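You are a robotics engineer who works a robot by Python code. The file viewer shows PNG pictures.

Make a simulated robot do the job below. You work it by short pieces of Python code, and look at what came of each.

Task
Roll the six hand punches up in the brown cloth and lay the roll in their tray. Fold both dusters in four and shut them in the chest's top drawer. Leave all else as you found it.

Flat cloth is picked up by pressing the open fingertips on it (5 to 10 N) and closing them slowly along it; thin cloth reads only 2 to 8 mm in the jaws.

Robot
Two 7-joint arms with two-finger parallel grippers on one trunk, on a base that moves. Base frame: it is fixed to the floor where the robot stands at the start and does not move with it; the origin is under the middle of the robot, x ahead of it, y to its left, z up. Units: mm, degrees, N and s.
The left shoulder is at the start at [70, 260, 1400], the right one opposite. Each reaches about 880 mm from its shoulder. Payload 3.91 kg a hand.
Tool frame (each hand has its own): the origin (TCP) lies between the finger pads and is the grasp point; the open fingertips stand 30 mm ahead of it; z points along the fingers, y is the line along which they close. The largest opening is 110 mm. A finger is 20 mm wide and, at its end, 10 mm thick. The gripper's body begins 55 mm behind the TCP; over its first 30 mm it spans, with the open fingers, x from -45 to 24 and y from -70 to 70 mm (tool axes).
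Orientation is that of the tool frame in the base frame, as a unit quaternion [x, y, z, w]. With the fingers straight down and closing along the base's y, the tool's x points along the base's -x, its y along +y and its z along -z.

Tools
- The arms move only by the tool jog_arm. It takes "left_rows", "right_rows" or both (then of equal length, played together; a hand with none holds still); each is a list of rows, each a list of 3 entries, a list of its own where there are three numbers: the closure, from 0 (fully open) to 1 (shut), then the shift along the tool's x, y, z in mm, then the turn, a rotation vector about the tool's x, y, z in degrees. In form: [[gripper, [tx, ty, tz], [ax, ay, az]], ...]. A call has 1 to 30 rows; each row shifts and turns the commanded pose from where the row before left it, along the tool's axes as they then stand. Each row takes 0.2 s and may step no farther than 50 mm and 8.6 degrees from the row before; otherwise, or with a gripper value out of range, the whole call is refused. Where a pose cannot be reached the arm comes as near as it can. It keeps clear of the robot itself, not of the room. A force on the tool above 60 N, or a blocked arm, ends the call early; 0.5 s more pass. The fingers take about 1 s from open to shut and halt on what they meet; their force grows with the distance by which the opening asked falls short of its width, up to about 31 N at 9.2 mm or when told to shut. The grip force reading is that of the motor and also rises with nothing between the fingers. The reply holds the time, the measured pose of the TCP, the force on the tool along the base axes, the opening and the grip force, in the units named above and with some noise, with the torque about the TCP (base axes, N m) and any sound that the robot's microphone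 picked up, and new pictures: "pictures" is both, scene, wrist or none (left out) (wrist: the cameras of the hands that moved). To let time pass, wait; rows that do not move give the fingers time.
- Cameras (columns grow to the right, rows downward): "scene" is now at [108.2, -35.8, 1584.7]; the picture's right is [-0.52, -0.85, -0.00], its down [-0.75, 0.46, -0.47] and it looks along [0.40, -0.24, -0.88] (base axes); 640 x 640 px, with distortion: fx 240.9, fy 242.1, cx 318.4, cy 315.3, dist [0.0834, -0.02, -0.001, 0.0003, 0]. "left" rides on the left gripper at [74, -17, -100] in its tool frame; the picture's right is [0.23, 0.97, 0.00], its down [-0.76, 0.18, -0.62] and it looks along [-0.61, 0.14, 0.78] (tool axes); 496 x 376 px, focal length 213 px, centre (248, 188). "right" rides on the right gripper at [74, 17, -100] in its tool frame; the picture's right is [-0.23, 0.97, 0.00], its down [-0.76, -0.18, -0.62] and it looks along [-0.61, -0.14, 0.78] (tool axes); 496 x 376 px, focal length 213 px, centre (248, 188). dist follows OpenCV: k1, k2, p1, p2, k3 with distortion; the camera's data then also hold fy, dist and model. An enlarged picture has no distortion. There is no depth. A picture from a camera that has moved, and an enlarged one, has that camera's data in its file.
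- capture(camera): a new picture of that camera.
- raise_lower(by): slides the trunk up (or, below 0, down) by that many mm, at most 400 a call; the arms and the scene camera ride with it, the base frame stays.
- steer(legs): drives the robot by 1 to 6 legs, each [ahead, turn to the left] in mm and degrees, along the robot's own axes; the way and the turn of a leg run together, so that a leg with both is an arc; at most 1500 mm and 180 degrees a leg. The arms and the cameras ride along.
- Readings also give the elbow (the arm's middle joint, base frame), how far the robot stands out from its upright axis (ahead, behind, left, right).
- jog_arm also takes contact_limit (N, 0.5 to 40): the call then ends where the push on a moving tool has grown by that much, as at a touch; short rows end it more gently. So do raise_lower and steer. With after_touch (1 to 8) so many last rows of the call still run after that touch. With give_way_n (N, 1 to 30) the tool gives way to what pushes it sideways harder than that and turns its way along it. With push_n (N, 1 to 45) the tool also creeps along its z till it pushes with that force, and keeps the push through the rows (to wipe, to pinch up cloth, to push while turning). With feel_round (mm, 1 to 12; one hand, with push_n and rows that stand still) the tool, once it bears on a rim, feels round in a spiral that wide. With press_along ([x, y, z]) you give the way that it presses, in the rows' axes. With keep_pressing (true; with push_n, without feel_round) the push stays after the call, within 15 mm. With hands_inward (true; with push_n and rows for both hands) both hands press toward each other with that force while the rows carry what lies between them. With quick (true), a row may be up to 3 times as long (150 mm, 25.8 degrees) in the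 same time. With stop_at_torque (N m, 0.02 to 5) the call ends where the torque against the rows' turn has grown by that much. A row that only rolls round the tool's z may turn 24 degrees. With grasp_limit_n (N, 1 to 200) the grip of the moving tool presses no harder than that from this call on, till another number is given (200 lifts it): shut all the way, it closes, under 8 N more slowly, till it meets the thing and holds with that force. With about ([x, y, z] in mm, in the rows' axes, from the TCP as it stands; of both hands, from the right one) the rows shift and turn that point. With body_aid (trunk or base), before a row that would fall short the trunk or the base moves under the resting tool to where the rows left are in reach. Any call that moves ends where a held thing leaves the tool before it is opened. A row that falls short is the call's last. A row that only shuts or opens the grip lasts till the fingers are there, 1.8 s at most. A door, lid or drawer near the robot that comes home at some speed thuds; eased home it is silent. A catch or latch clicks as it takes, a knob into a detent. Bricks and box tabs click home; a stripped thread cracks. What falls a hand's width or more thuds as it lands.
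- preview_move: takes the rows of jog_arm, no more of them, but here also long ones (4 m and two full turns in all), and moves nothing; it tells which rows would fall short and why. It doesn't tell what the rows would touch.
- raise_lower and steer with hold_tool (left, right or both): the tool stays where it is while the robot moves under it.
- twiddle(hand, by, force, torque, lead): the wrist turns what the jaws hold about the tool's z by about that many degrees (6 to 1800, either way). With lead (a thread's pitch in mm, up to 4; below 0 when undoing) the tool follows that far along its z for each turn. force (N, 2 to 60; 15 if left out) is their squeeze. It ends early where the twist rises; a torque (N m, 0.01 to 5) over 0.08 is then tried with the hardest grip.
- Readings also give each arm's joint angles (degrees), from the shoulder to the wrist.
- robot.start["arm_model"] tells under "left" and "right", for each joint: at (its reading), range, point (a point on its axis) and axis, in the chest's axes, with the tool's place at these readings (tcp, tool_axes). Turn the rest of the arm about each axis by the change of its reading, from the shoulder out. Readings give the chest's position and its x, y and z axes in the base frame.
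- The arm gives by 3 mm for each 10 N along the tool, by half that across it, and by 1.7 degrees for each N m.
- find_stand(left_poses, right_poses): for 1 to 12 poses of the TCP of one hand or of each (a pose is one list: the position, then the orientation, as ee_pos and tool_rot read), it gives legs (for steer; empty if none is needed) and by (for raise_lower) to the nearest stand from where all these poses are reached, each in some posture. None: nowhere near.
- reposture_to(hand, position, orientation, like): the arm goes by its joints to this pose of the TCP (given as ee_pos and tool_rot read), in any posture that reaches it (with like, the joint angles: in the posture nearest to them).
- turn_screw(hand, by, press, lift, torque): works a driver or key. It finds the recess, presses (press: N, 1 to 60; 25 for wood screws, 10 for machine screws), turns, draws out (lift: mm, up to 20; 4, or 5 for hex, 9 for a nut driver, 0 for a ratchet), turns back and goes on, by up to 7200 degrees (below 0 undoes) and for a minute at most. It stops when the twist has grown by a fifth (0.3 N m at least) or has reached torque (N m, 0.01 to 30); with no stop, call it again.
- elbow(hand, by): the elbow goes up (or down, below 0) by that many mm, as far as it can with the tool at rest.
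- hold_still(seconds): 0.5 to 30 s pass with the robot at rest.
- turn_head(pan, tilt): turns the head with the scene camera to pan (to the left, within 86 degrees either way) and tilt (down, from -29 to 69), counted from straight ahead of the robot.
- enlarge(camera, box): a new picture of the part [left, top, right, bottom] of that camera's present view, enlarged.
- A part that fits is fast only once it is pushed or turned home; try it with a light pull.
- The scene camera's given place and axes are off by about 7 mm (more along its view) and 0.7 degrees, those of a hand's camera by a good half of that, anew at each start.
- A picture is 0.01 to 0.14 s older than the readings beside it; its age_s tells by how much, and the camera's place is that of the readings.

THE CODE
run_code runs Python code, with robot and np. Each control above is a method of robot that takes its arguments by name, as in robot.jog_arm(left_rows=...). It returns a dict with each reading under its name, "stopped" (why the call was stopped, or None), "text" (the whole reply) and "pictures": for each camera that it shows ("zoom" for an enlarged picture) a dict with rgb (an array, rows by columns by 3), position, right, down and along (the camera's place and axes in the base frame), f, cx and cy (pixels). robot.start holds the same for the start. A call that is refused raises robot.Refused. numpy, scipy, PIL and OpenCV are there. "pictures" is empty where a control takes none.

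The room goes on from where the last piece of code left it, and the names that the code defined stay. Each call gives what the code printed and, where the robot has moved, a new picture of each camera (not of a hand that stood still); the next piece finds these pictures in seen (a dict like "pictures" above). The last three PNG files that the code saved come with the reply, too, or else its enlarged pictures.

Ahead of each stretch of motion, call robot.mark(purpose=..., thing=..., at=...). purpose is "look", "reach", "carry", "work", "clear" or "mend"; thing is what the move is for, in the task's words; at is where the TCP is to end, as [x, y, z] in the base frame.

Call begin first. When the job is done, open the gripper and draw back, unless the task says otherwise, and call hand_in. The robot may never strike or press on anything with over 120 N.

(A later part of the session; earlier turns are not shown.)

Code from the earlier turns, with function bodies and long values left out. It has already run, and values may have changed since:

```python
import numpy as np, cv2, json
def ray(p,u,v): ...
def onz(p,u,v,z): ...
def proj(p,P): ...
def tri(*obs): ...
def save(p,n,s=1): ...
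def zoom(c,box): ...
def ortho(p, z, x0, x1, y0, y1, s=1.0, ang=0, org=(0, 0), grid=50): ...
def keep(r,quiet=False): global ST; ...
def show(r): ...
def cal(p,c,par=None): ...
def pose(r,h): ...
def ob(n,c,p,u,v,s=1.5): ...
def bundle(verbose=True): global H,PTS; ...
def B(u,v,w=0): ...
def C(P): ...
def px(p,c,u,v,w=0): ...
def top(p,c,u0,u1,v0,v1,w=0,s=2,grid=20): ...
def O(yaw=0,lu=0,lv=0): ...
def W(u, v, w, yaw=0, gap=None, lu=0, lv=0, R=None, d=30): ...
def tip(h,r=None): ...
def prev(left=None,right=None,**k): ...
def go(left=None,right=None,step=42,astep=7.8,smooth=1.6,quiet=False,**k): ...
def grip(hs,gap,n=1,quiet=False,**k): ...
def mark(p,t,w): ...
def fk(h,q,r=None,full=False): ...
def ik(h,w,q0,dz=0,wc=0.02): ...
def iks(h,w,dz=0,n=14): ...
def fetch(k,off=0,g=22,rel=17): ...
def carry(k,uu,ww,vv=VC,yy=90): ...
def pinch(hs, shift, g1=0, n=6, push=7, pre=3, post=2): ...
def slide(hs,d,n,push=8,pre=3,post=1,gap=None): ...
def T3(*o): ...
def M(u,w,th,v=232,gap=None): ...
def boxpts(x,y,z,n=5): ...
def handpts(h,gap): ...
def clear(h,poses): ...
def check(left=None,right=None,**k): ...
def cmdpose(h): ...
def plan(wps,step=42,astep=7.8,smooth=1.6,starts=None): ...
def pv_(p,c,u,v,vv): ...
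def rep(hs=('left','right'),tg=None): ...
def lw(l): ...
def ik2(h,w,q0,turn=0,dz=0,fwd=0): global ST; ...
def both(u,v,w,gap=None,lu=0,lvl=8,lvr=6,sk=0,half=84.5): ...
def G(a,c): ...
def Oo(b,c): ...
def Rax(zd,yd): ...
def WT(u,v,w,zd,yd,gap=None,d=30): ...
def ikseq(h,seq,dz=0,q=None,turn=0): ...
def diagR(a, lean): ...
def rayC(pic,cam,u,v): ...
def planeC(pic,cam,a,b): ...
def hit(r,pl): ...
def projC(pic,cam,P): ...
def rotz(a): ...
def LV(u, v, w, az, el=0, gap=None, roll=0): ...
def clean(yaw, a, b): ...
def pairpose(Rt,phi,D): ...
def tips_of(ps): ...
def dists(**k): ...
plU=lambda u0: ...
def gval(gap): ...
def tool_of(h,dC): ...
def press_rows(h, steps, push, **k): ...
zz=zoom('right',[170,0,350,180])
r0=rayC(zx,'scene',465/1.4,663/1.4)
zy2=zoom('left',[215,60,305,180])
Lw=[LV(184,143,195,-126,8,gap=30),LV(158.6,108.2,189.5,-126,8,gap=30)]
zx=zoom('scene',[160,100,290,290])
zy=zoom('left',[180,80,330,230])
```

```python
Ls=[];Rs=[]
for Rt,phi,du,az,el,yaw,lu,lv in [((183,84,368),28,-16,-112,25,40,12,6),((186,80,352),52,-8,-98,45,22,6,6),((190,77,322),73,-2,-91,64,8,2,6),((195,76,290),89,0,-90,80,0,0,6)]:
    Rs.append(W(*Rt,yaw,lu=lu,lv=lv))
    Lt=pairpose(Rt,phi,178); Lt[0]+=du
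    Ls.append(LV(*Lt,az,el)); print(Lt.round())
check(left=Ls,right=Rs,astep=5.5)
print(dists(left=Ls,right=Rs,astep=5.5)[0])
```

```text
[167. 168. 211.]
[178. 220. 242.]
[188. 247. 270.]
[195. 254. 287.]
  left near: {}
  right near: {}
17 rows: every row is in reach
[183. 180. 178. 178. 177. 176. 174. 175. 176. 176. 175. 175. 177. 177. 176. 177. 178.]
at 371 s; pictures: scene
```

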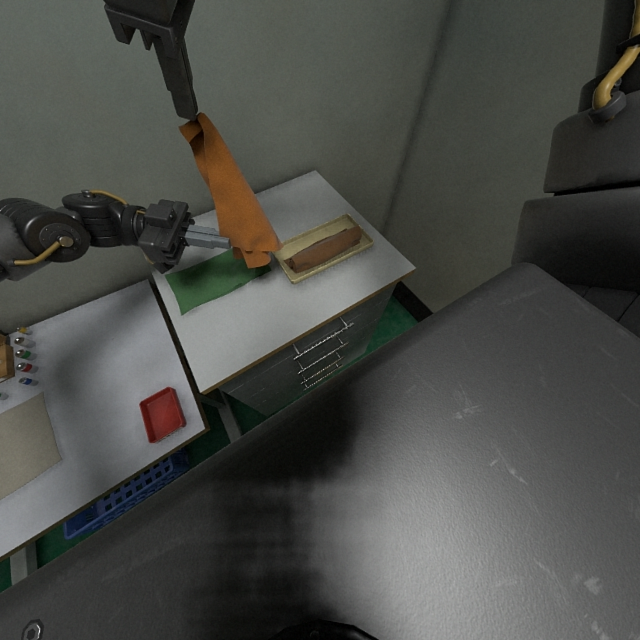

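```python
mark('work','orange duster',Ls[-1])
go(left=Ls,right=Rs,astep=5)
zx=zoom('scene',[90,120,320,350]); save(zx,'zx.png',1.4)
zy=zoom('left',[170,10,350,230]); save(zy,'zy.png',2)
zz=zoom('right',[150,0,450,225]); save(zz,'zz.png',2)
```

```text
t 371.9 stopped: stopped in row 4 (right hand): the held thing left the tool; the commanded pose is now the measured one []
  left tip [162.9 135.1 199.3]  err [ -17.9  -99.  -108.8] F [-0.4  0.   0.2] gap 2.0 gf 31.2 elb [ 97. 565. 340.] q [  90.   23. -101.   84.  -17.   55.   68.]
  right tip [182.1  85.8 369.4]  err [-20.3  10.   78.5] F [-0.5 -1.  -0.1] gap 0.0 gf 23.6 elb [ -28. -148.  632.] q [ 141.   16. -109.   98.  -71.   35.  125.]
at 373 s; pictures: scene, right, left, zx.png, zy.png, zz.png
```

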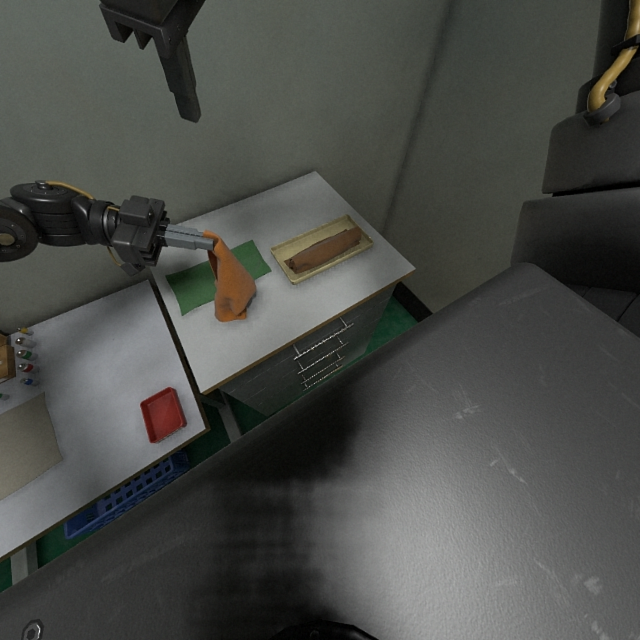

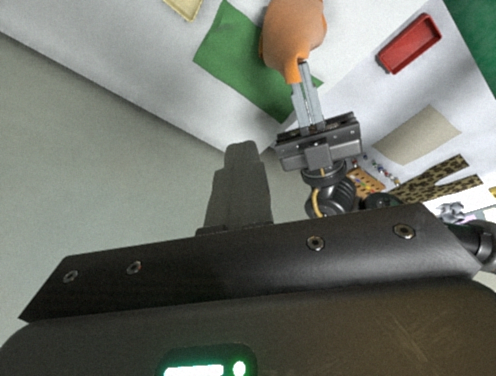

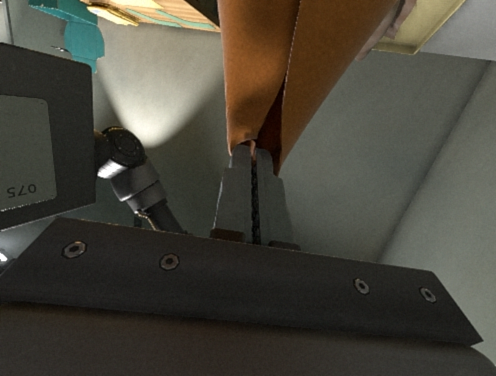

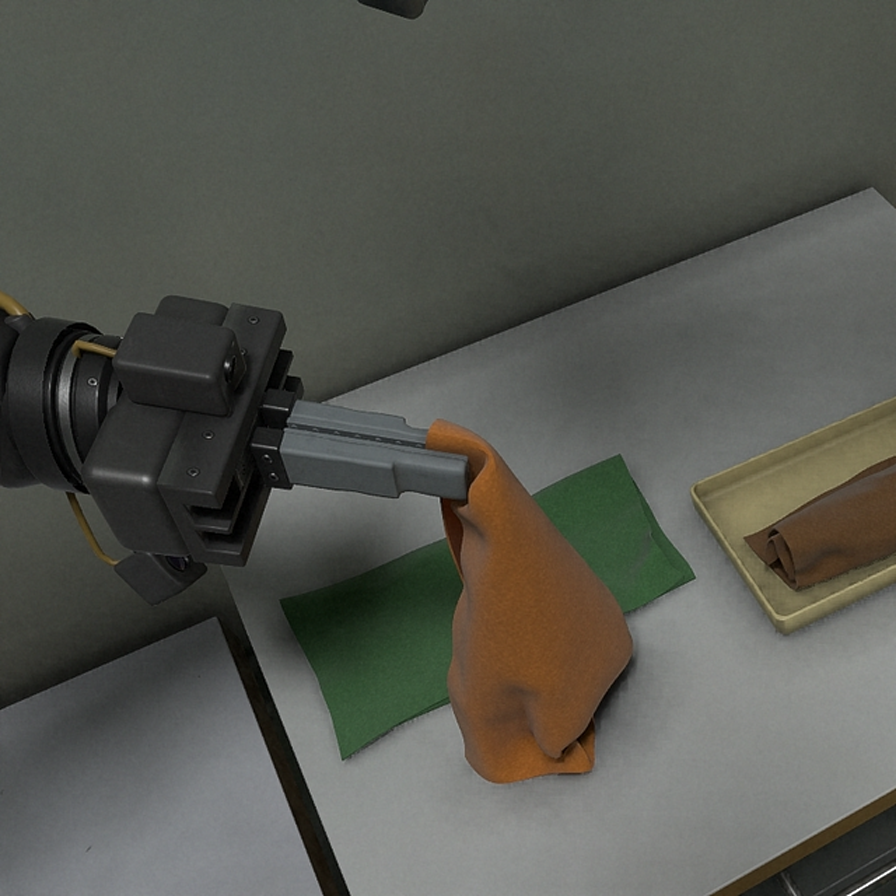

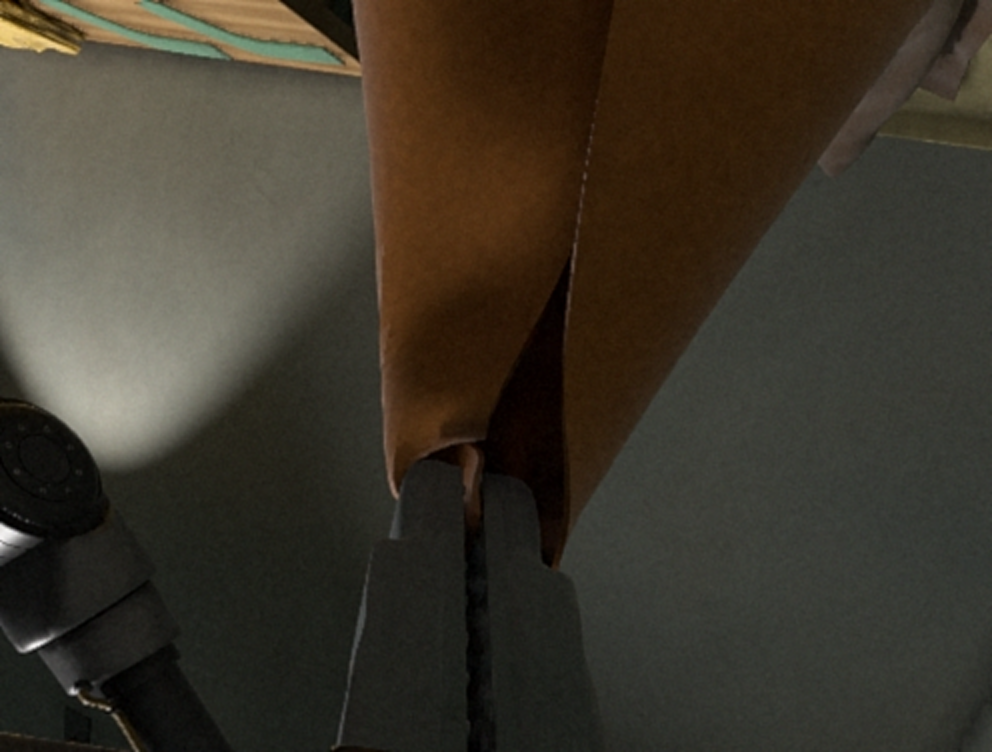

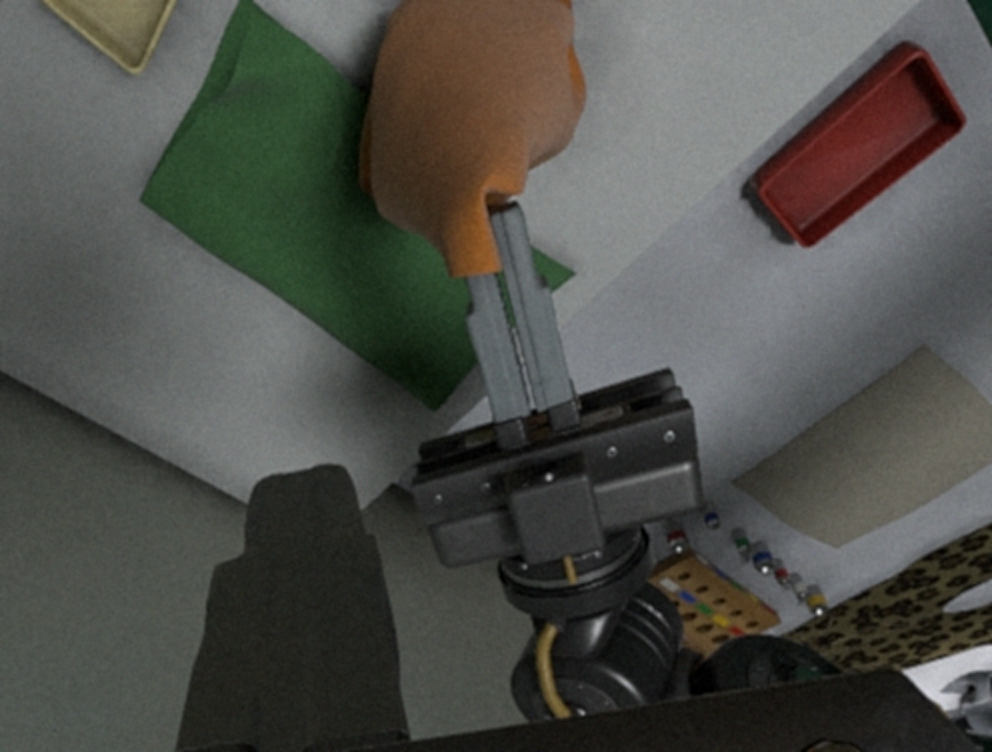

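```python
Lw=[LV(160,165,265,-115,50),W(155,190,335,-150,lu=8,lv=-14),W(150,200,382,-215,lu=20,lv=-18)]
Rw=[W(165,10,330,62,lu=12,lv=25,gap=20),LV(140,0,245,72,38,gap=36),LV(115,40,170,72,12,gap=40)]
check(left=Lw,right=Rw,astep=6.5)
d_,a_,b_=dists(left=Lw,right=Rw,astep=6.5); print(d_)
```

```text
left near: {}
  right near: {}
26 rows: every row is in reach
[174. 164. 157. 155. 158. 164. 166. 166. 168. 172. 178. 186. 196. 206. 213. 216. 220. 224. 229. 234. 240. 246. 252. 259. 265. 268.]
at 374 s; pictures: scene
```

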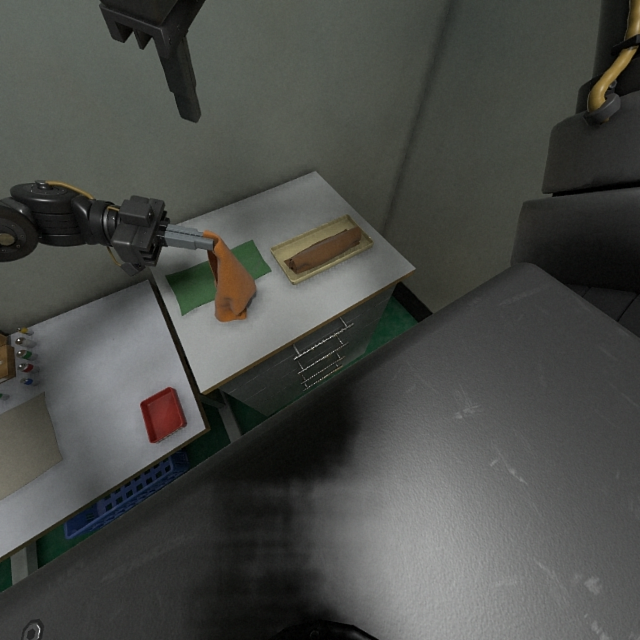

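```python
mark('mend','orange duster',Rw[-1])
go(left=Lw,right=Rw,astep=6.5)
zx=zoom('scene',[70,130,300,360]); save(zx,'zx.png',1.4)
zy=zoom('left',[130,0,390,230]); save(zy,'zy.png',2)
zz=zoom('right',[110,0,390,250]); save(zz,'zz.png',2)
```

```text
t 379.7 stopped: None []
  left tip [148.6 199.7 382.6]  err [-1.5 -0.4  0.6] F [-0.3  0.4  0. ] gap 2.0 gf 31.4 elb [-74. 507. 672.] q [ 152.   13. -118.  109.  -40.   30.  -20.]
  right tip [114.4  40.  170.1]  err [-0.6 -0.   0.1] F [ 0.  -1.3 -1.9] gap 39.0 gf 0.0 elb [-105. -414.  321.] q [  84.   68. -111.  130.    4.    9.   69.]
at 381 s; pictures: scene, right, left, zx.png, zy.png, zz.png
```

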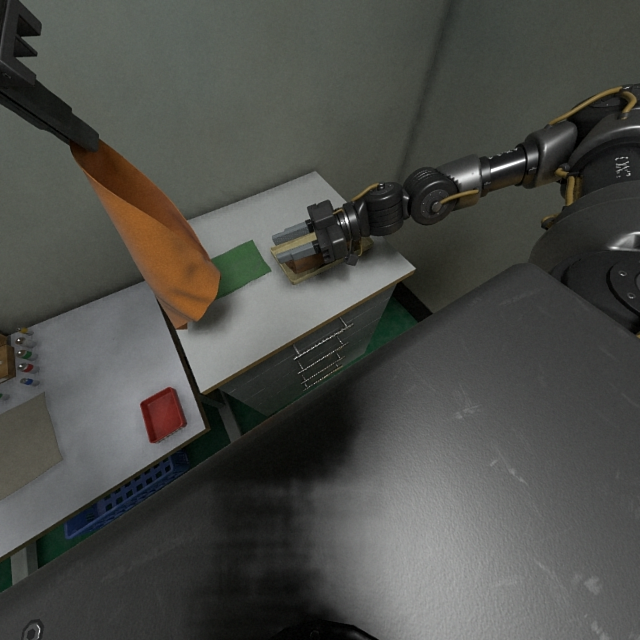

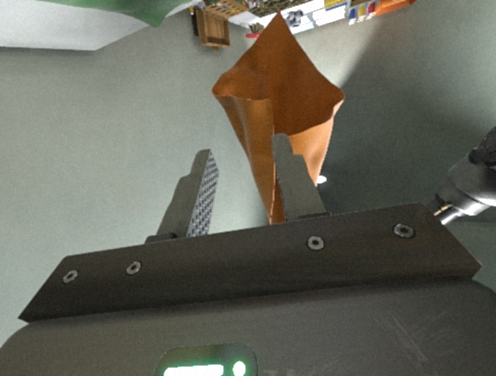

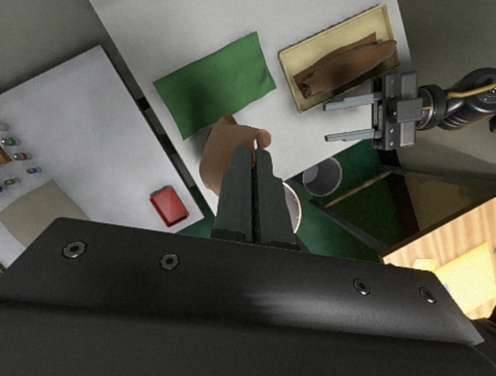

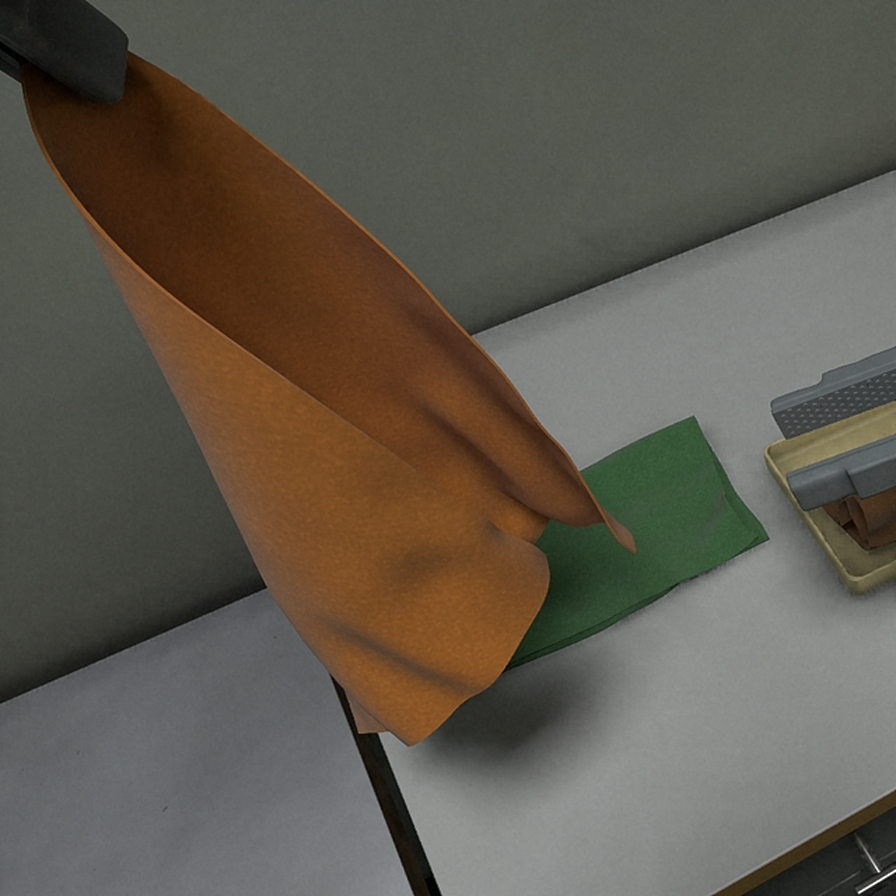

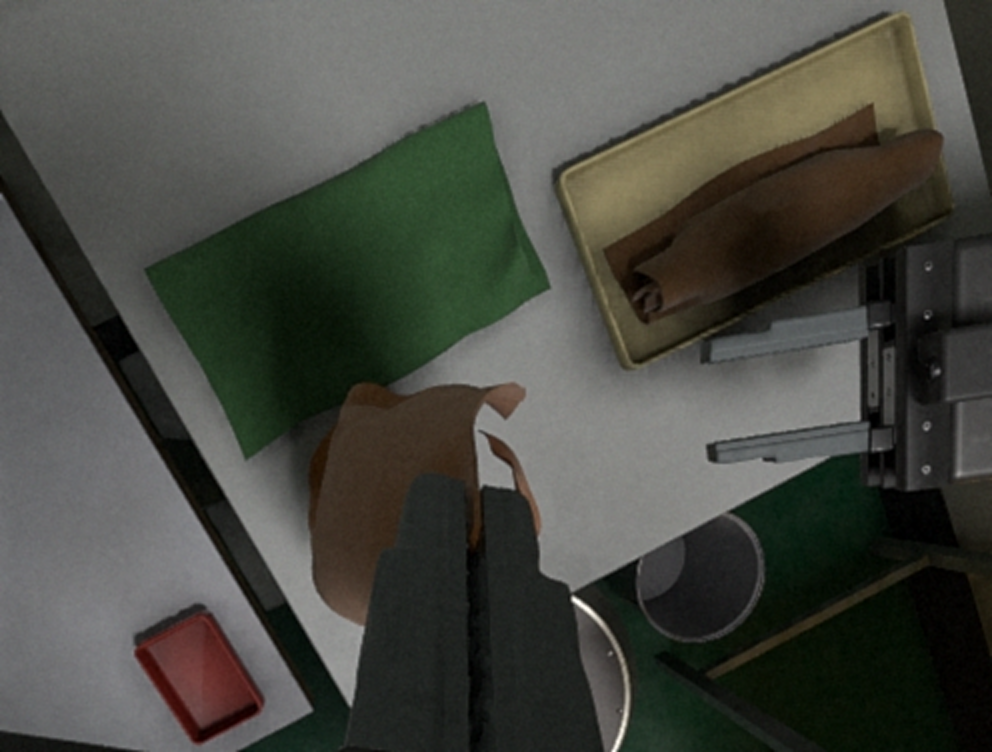

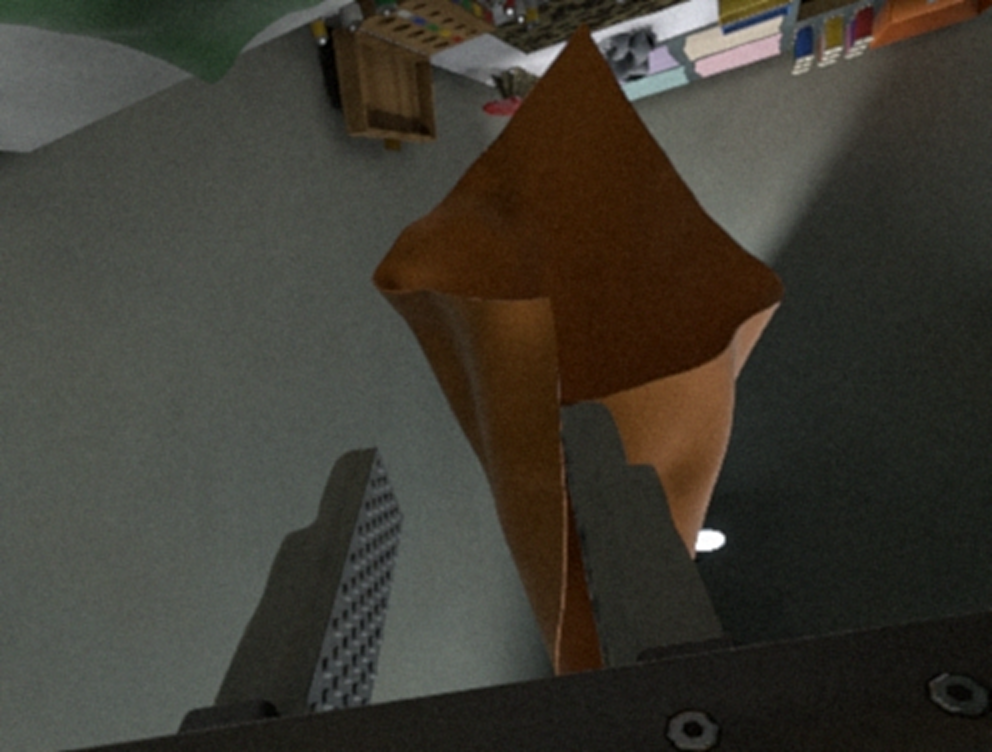

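```python
zx2=zoom('scene',[185,235,250,300]); save(zx2,'zx2.png',1.4)
zy2=zoom('left',[225,100,295,170]); save(zy2,'zy2.png',2)
K=T3(('scene',zx,635/1.4,552/1.4),('right',zz,551/2,298/2),('left',zy,507/2,418/2)); print(K, np.linalg.norm(K[0]-tip('left')))
print(T3(('scene',zx,635/1.4,552/1.4),('right',zz,551/2,298/2)))
pl=planeC(zz,'right',(551/2,298/2),(390/2,290/2))
for p in [(507,418),(524,392),(515,383),(485,390),(450,385),(410,393),(385,388)]:
    P=hit(rayC(zy,'left',p[0]/2,p[1]/2),pl); print(p,P.round(),(projC(zz,'right',P)*2).round(),(projC(zx,'scene',P)*1.4).round())
print('bottom',T3(('scene',zx,358/1.4,733/1.4),('right',zz,583/2,25/2)))
```

```text
(array([133.8, 131. , 141.5]), [7.8, 14.8, 17.9]) 251.08956295805976
(array([119.4, 126.7, 146.7]), [1.9, 1.9])
(507, 418) [151. 133. 138.] [[459. 293.]] [[605. 529.]]
(524, 392) [159. 117. 134.] [[416. 291.]] [[629. 512.]]
(515, 383) [166. 119. 133.] [[401. 291.]] [[621. 507.]]
(485, 390) [170. 136. 134.] [[415. 291.]] [[587. 514.]]
(450, 385) [181. 152. 134.] [[409. 291.]] [[551. 514.]]
(410, 393) [186. 174. 136.] [[421. 292.]] [[507. 522.]]
(385, 388) [194. 185. 136.] [[416. 291.]] [[482. 521.]]
bottom (array([145.1, 297.4,  56.1]), [19.0, 19.0])
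at 385 s; pictures: zx2.png, zy2.png
```

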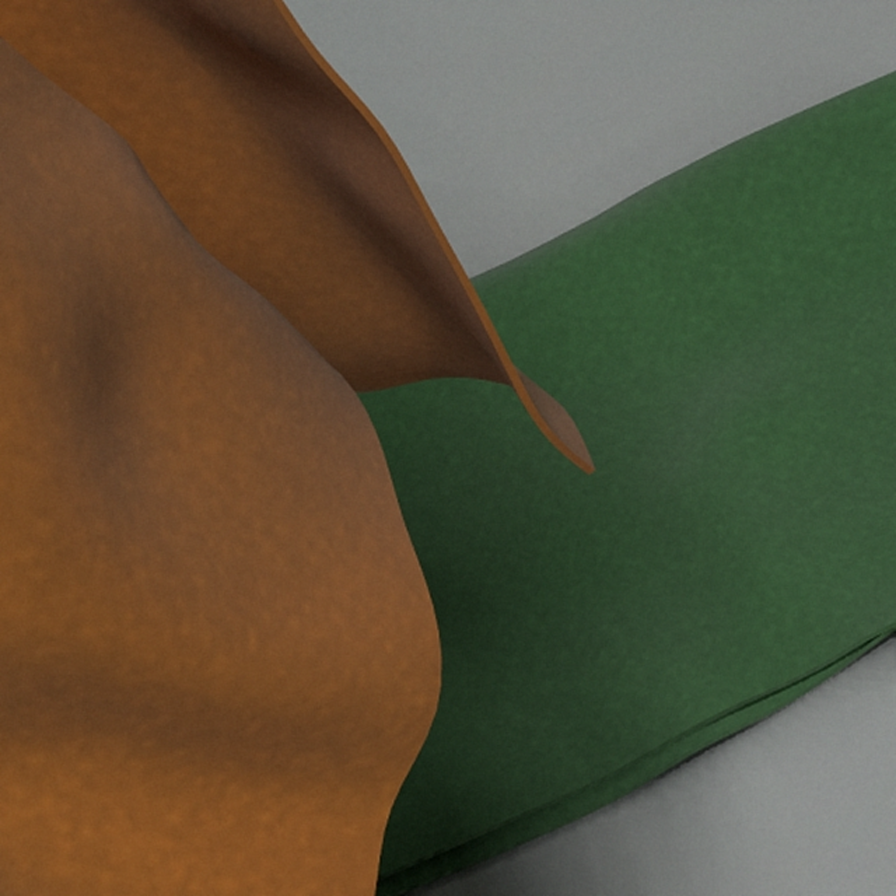

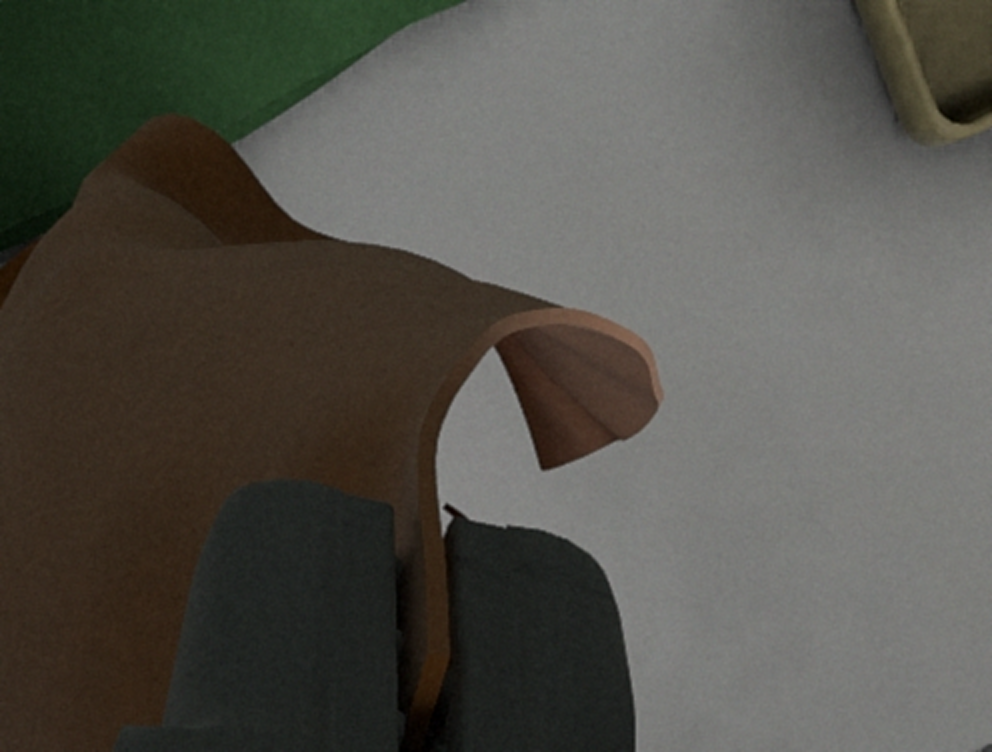

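```python
zz2=zoom('right',[200,55,300,165]); save(zz2,'zz2.png',2)
print(T3(('scene',zx2,594/1.4,473/1.4),('left',zy2,662/2,398/2)))
print(T3(('scene',zx2,594/1.4,473/1.4),('left',zy2,543/2,470/2)))
for nm,p in [('a',(662,398)),('b',(625,438)),('c',(543,470)),('d',(600,320))]:
    r0=rayC(zy2,'left',p[0]/2,p[1]/2)
    for wv in (135,145,160,175):
        P=hit(r0,(np.array([0,0,wv]),np.array([0,0,1.]))); print(nm,P.round(),(projC(zx2,'scene',P)*1.4).round(),(projC(zz2,'right',P)*2).round())
```

```text
(array([128.9, 131.6, 163.2]), [6.0, 6.0])
(array([128.7, 142. , 159.5]), [4.7, 4.7])
a [127. 119. 135.] [[776. 539.]] [[529. 242.]]
a [128. 121. 145.] [[737. 498.]] [[542. 318.]]
a [130. 125. 160.] [[677. 435.]] [[560. 423.]]
a [131. 128. 175.] [[614. 367.]] [[577. 519.]]
b [124. 127. 135.] [[731. 579.]] [[569. 230.]]
b [125. 129. 145.] [[692. 537.]] [[580. 305.]]
b [127. 133. 160.] [[632. 473.]] [[594. 408.]]
b [128. 136. 175.] [[569. 404.]] [[608. 503.]]
c [125. 142. 135.] [[631. 616.]] [[589. 222.]]
c [126. 144. 145.] [[593. 574.]] [[598. 293.]]
c [128. 147. 160.] [[534. 509.]] [[610. 392.]]
c [130. 150. 175.] [[472. 439.]] [[622. 483.]]
d [143. 123. 135.] [[705. 478.]] [[432. 264.]]
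d [144. 125. 145.] [[668. 438.]] [[450. 335.]]
d [145. 129. 160.] [[609. 376.]] [[475. 434.]]
d [146. 132. 175.] [[547. 310.]] [[498. 525.]]
at 385 s; pictures: zz2.png
```

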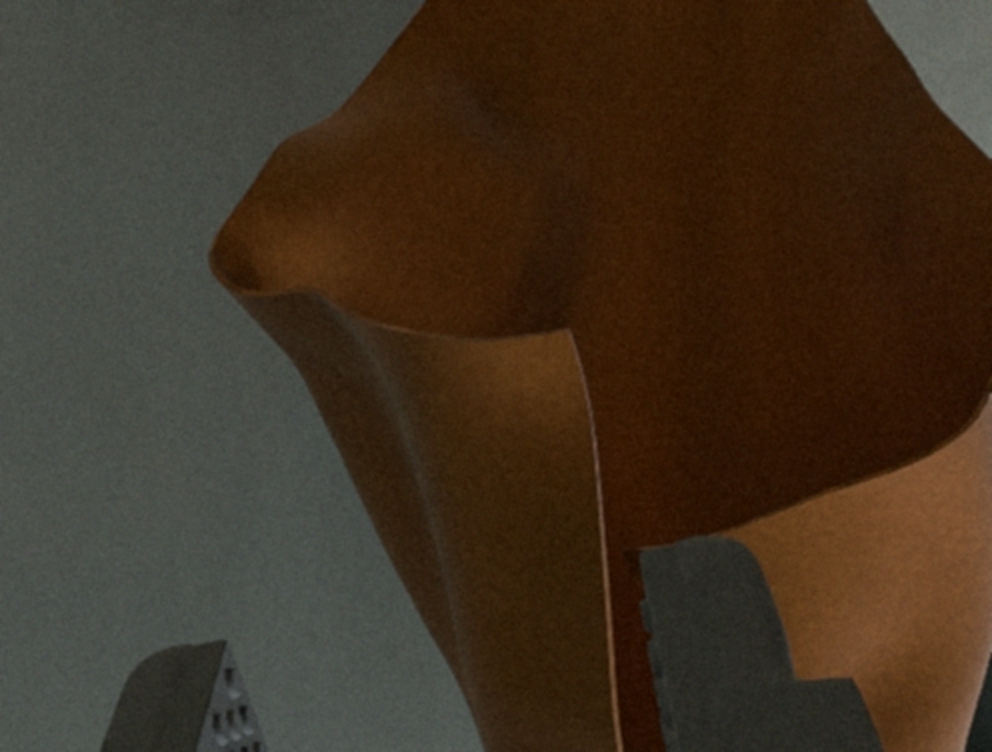

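```python
zx2=zoom('scene',[185,235,250,300]); save(zx2,'zx2.png',1.4)
zy2=zoom('left',[225,100,295,170]); save(zy2,'zy2.png',2)
zz2=zoom('right',[200,55,300,165]); save(zz2,'zz2.png',2)
```

```text
at 385 s; pictures: zx2.png, zy2.png, zz2.png
```

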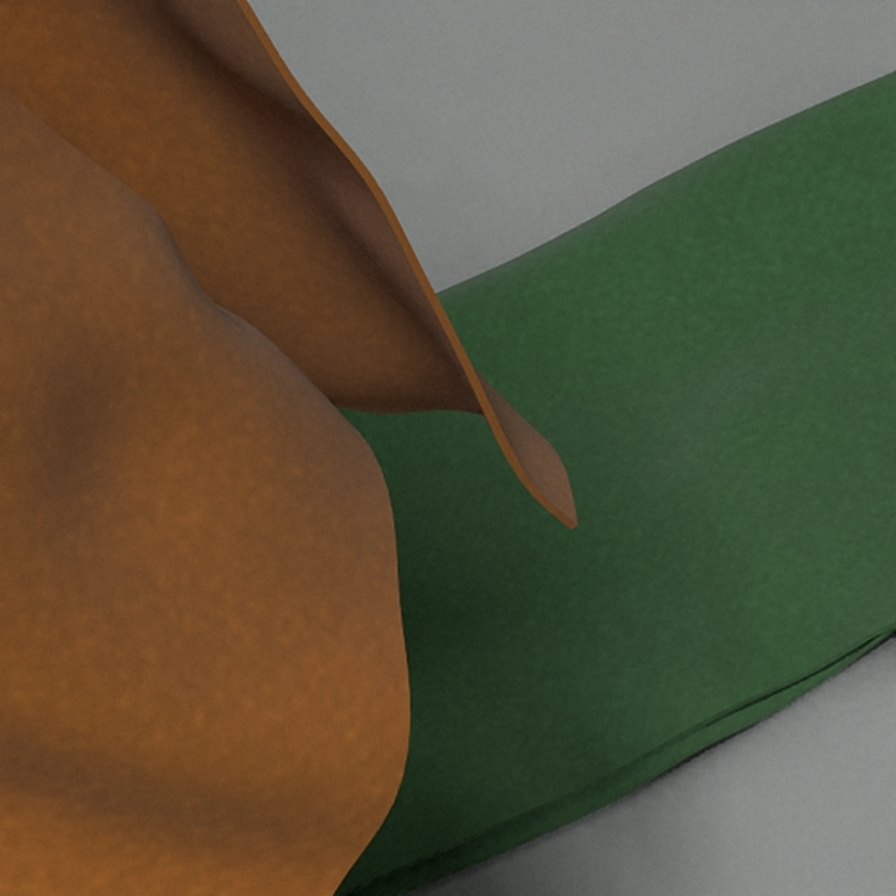

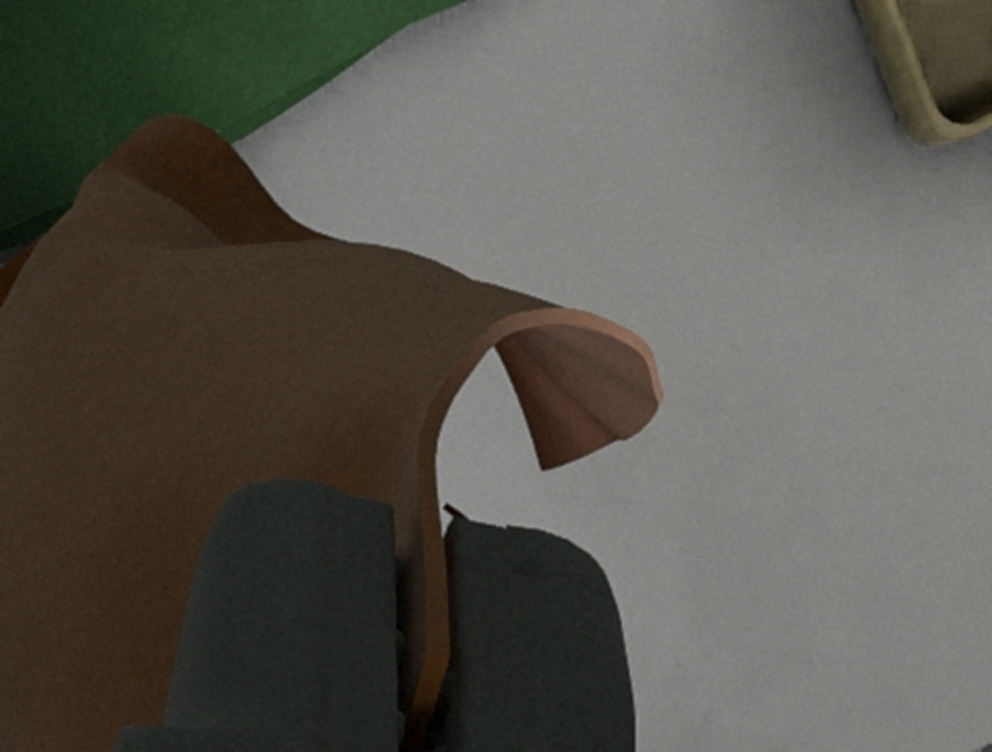

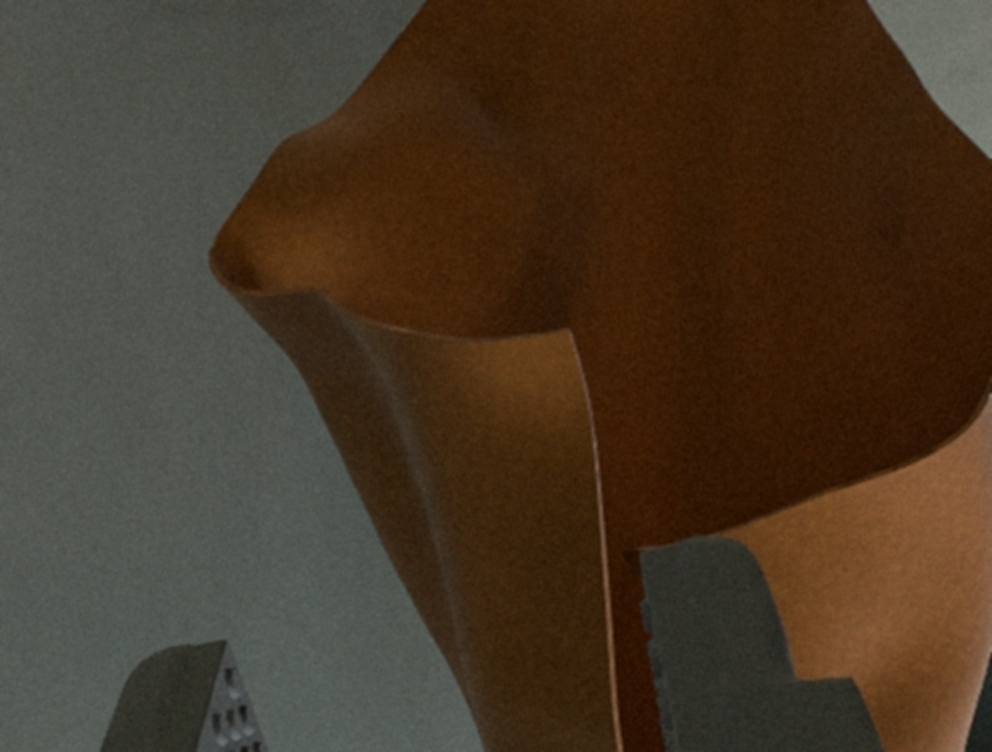

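```python
K=T3(('scene',zx2,577/1.4,527/1.4),('right',zz2,570/2,330/2)); print(K,(projC(zy2,'left',K[0])*2).round(), np.linalg.norm(K[0]-tip('left')))
pl=planeC(zz2,'right',(570/2,332/2),(400/2,335/2))
for p in [(577,527),(568,470),(540,435),(485,412),(440,410),(380,413)]:
    P=hit(rayC(zx2,'scene',p[0]/1.4,p[1]/1.4),pl); print('hem',p,P.round(),(projC(zz2,'right',P)*2).round(),(projC(zy2,'left',P)*2).round())
pl=planeC(zz2,'right',(575/2,332/2),(612/2,650/2))
for p in [(577,527),(525,485),(485,412),(435,295),(360,170)]:
    P=hit(rayC(zx2,'scene',p[0]/1.4,p[1]/1.4),pl); print('edge',p,P.round(),(projC(zz2,'right',P)*2).round(),(projC(zy2,'left',P)*2).round())
```

```text
(array([131.6, 142.9, 149.4]), [0.1, 0.1]) [[542. 438.]] 240.57457485644295
hem (577, 527) [131. 143. 150.] [[570. 332.]] [[543. 439.]]
hem (568, 470) [144. 140. 147.] [[484. 334.]] [[522. 358.]]
hem (540, 435) [154. 141. 145.] [[427. 335.]] [[489. 304.]]
hem (485, 412) [164. 146. 145.] [[387. 335.]] [[435. 265.]]
hem (440, 410) [167. 151. 145.] [[380. 335.]] [[395. 259.]]
hem (380, 413) [171. 159. 145.] [[379. 335.]] [[342. 258.]]
edge (577, 527) [131. 143. 150.] [[575. 336.]] [[545. 443.]]
edge (525, 485) [133. 146. 160.] [[583. 398.]] [[534. 442.]]
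edge (485, 412) [134. 146. 175.] [[593. 489.]] [[551. 436.]]
edge (435, 295) [135. 145. 196.] [[608. 617.]] [[589. 425.]]
edge (360, 170) [137. 145. 217.] [[622. 733.]] [[616. 414.]]
at 385 s; pictures: none, as the robot has not moved
```

```python
qr=np.array(ST['right_joint angles'])
for az in (25,35,45):
    z=np.array([np.cos(np.radians(az)),np.sin(np.radians(az))])
    for el in (0,8):
        for s_ in (-15,22):
            p=np.array([131.6,143])+z*s_
            print(az,el,s_,[np.round(x,0) for x in ik('right',LV(p[0],p[1],158,az,el),np.array([30,25,-70,135,25,-35,20.]))])
```

```text
25 0 -15 [array([ -1.,  11., -48., 142.,  32., -42., -15.]), np.float64(0.0), np.float64(2.0)]
25 0 22 [array([  8.,  12., -53., 137.,  37., -42., -11.]), np.float64(0.0), np.float64(7.0)]
25 8 -15 [array([ -9.,  -8., -25., 144.,   0., -56., -11.]), np.float64(5.0), np.float64(0.0)]
25 8 22 [array([  8.,   5., -49., 140.,  41., -57., -23.]), np.float64(0.0), np.float64(4.0)]
35 0 -15 [array([  9.,  27., -51., 142.,  20., -41.,  11.]), np.float64(0.0), np.float64(2.0)]
35 0 22 [array([ 16.,  25., -55., 136.,  22., -41.,  14.]), np.float64(0.0), np.float64(8.0)]
35 8 -15 [array([  9.,  22., -39., 144.,   0., -55.,  23.]), np.float64(3.0), np.float64(0.0)]
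35 8 22 [array([ 21.,  25., -54., 139.,  17., -56.,  20.]), np.float64(0.0), np.float64(5.0)]
45 0 -15 [array([ 20.,  40., -55., 139.,  10., -33.,  33.]), np.float64(0.0), np.float64(5.0)]
45 0 22 [array([ 22.,  34., -54., 134.,   6., -34.,  34.]), np.float64(0.0), np.float64(10.0)]
45 8 -15 [array([ 25.,  40., -53., 142.,  -3., -44.,  46.]), np.float64(0.0), np.float64(2.0)]
45 8 22 [array([ 31.,  36., -58., 137.,  -1., -45.,  47.]), np.float64(0.0), np.float64(7.0)]
at 385 s; pictures: none, as the robot has not moved
```

```python
r0=rayC(zy2,'left',445/2,507/2)
for wv in (160,170,180,190,200):
    P=hit(r0,(np.array([0,0,wv]),np.array([0,0,1.]))); print(P.round(),(projC(zx2,'scene',P)*1.4).round(),(projC(zz2,'right',P)*2).round())
print(T3(('scene',zx2,408/1.4,740/1.4),('right',zz2,960/2,440/2)))
Rw=[LV(112,105,158,42,1,gap=36),LV(124,128,157.5,36,0,gap=36),LV(152,147.3,157.5,35,0,gap=36)]
check(right=Rw,step=20,astep=5)
```

```text
[130. 164. 160.] [[416. 551.]] [[626. 374.]]
[131. 165. 170.] [[376. 505.]] [[633. 434.]]
[132. 166. 180.] [[334. 456.]] [[639. 490.]]
[133. 168. 190.] [[290. 406.]] [[645. 544.]]
[135. 169. 200.] [[244. 354.]] [[651. 596.]]
(array([ 79.6, 174.7, 182.6]), [1.1, 1.1])
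  right near: {}
12 rows: every row is in reach
at 385 s; pictures: scene
```

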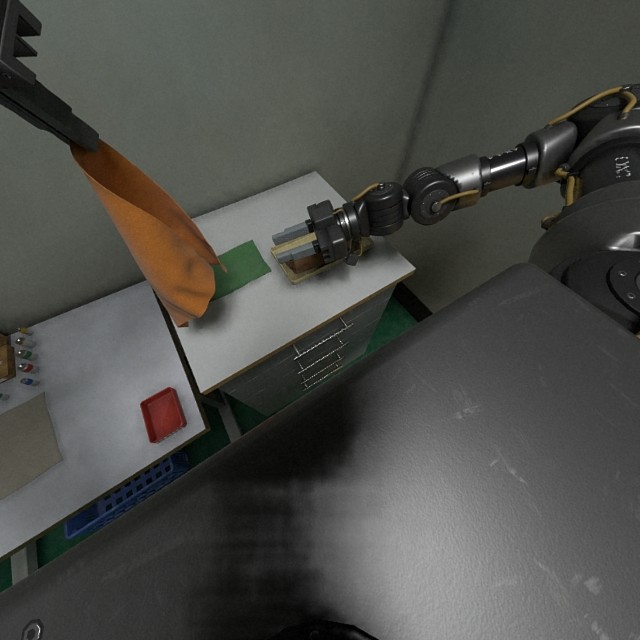

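```python
mark('reach','orange duster',Rw[-1])
go(right=Rw,step=20,astep=5)
zx2=zoom('scene',[185,235,260,310]); save(zx2,'zx2.png',1.4)
zy2=zoom('left',[215,85,315,185]); save(zy2,'zy2.png',2)
zz2=zoom('right',[170,80,320,230]); save(zz2,'zz2.png',2)
```

```text
t 388.1 stopped: None []
  right tip [152.3 147.2 158. ]  err [ 0.2 -0.   0.5] F [-0.9 -2.5 -1.4] gap 35.9 gf 0.1 elb [ -37. -254.  108.] q [ 45.  33. -98. 137.  62. -39.  12.]
at 389 s; pictures: scene, right, zx2.png, zy2.png, zz2.png
```

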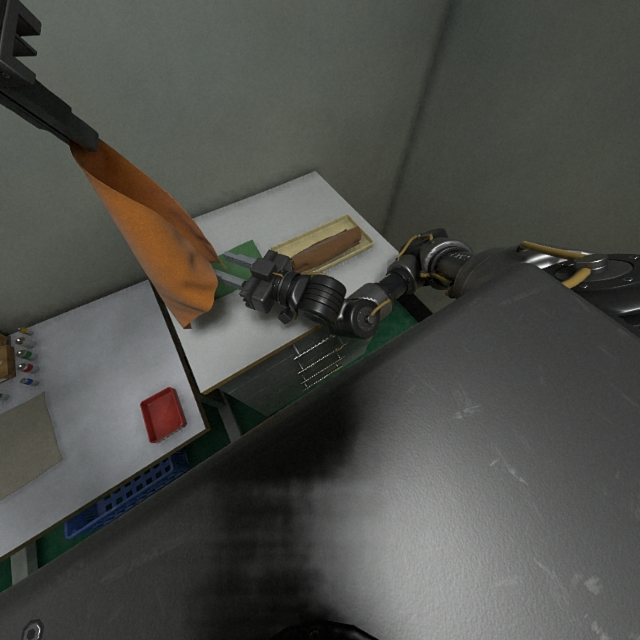

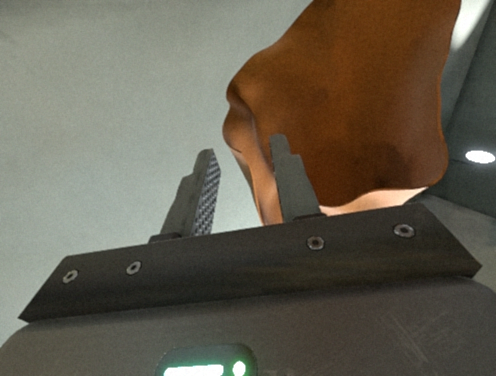

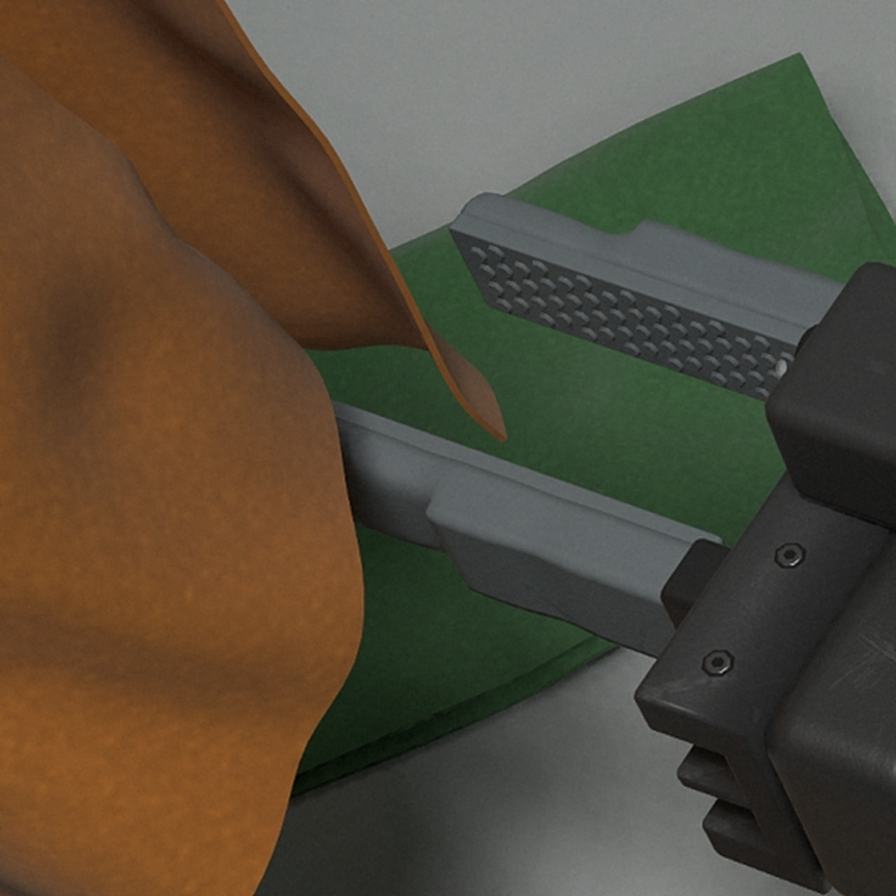

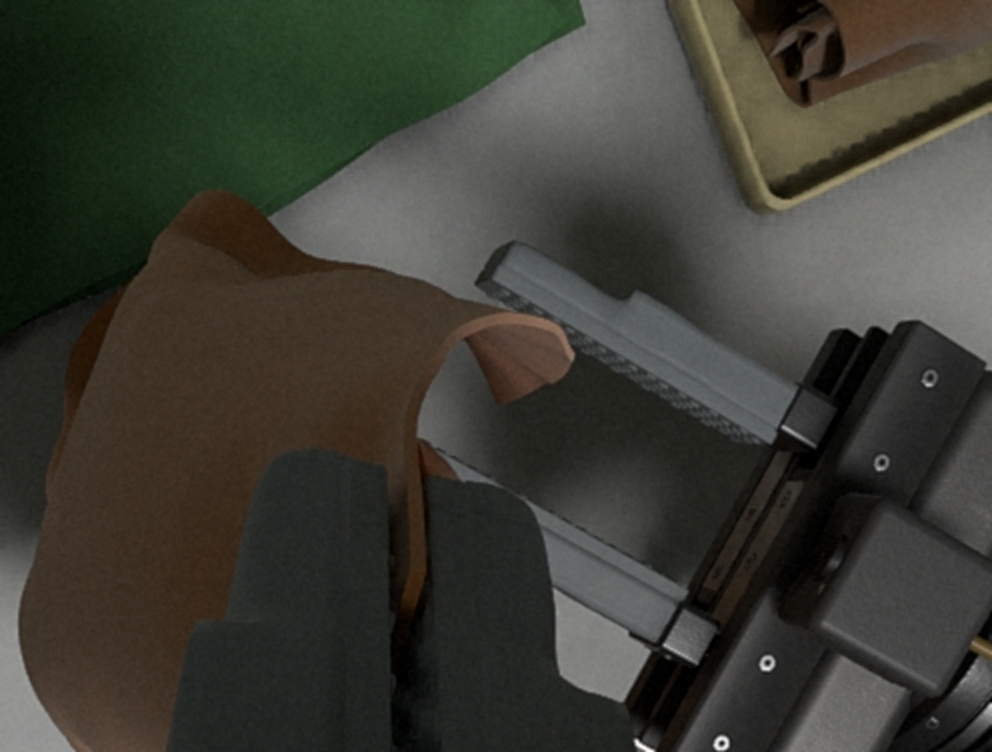

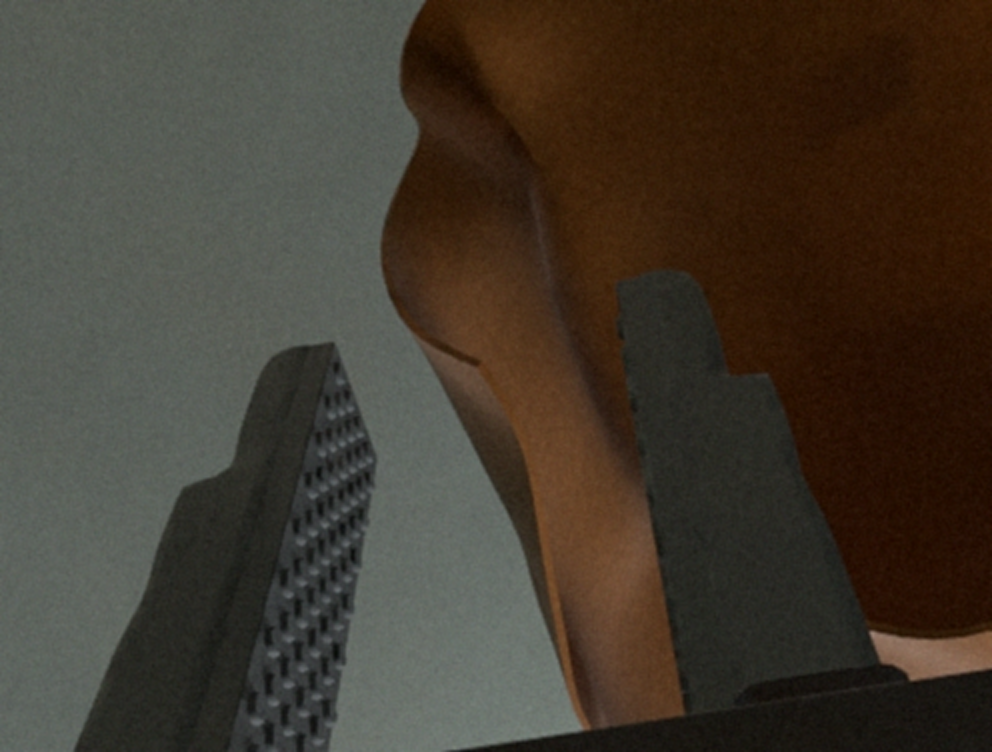

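```python
go(right=[LV(157,149.5,157,35,0,gap=22)],quiet=True); grip(['right'],0)
zx2=zoom('scene',[185,235,260,310]); save(zx2,'zx2.png',1.4)
zz2=zoom('right',[170,80,320,230]); save(zz2,'zz2.png',2)
print(np.linalg.norm(tip('left')-tip('right')))
```

```text
t 391.0 stopped: None []
  right tip [156.3 148.9 156.5]  F [-1.2 -2.8 -1. ] gap 2.0 gf 31.4 elb [ -34. -253.  110.] q [ 46.  33. -98. 136.  61. -39.  14.]
231.5642084159906
at 392 s; pictures: scene, right, zx2.png, zz2.png
```

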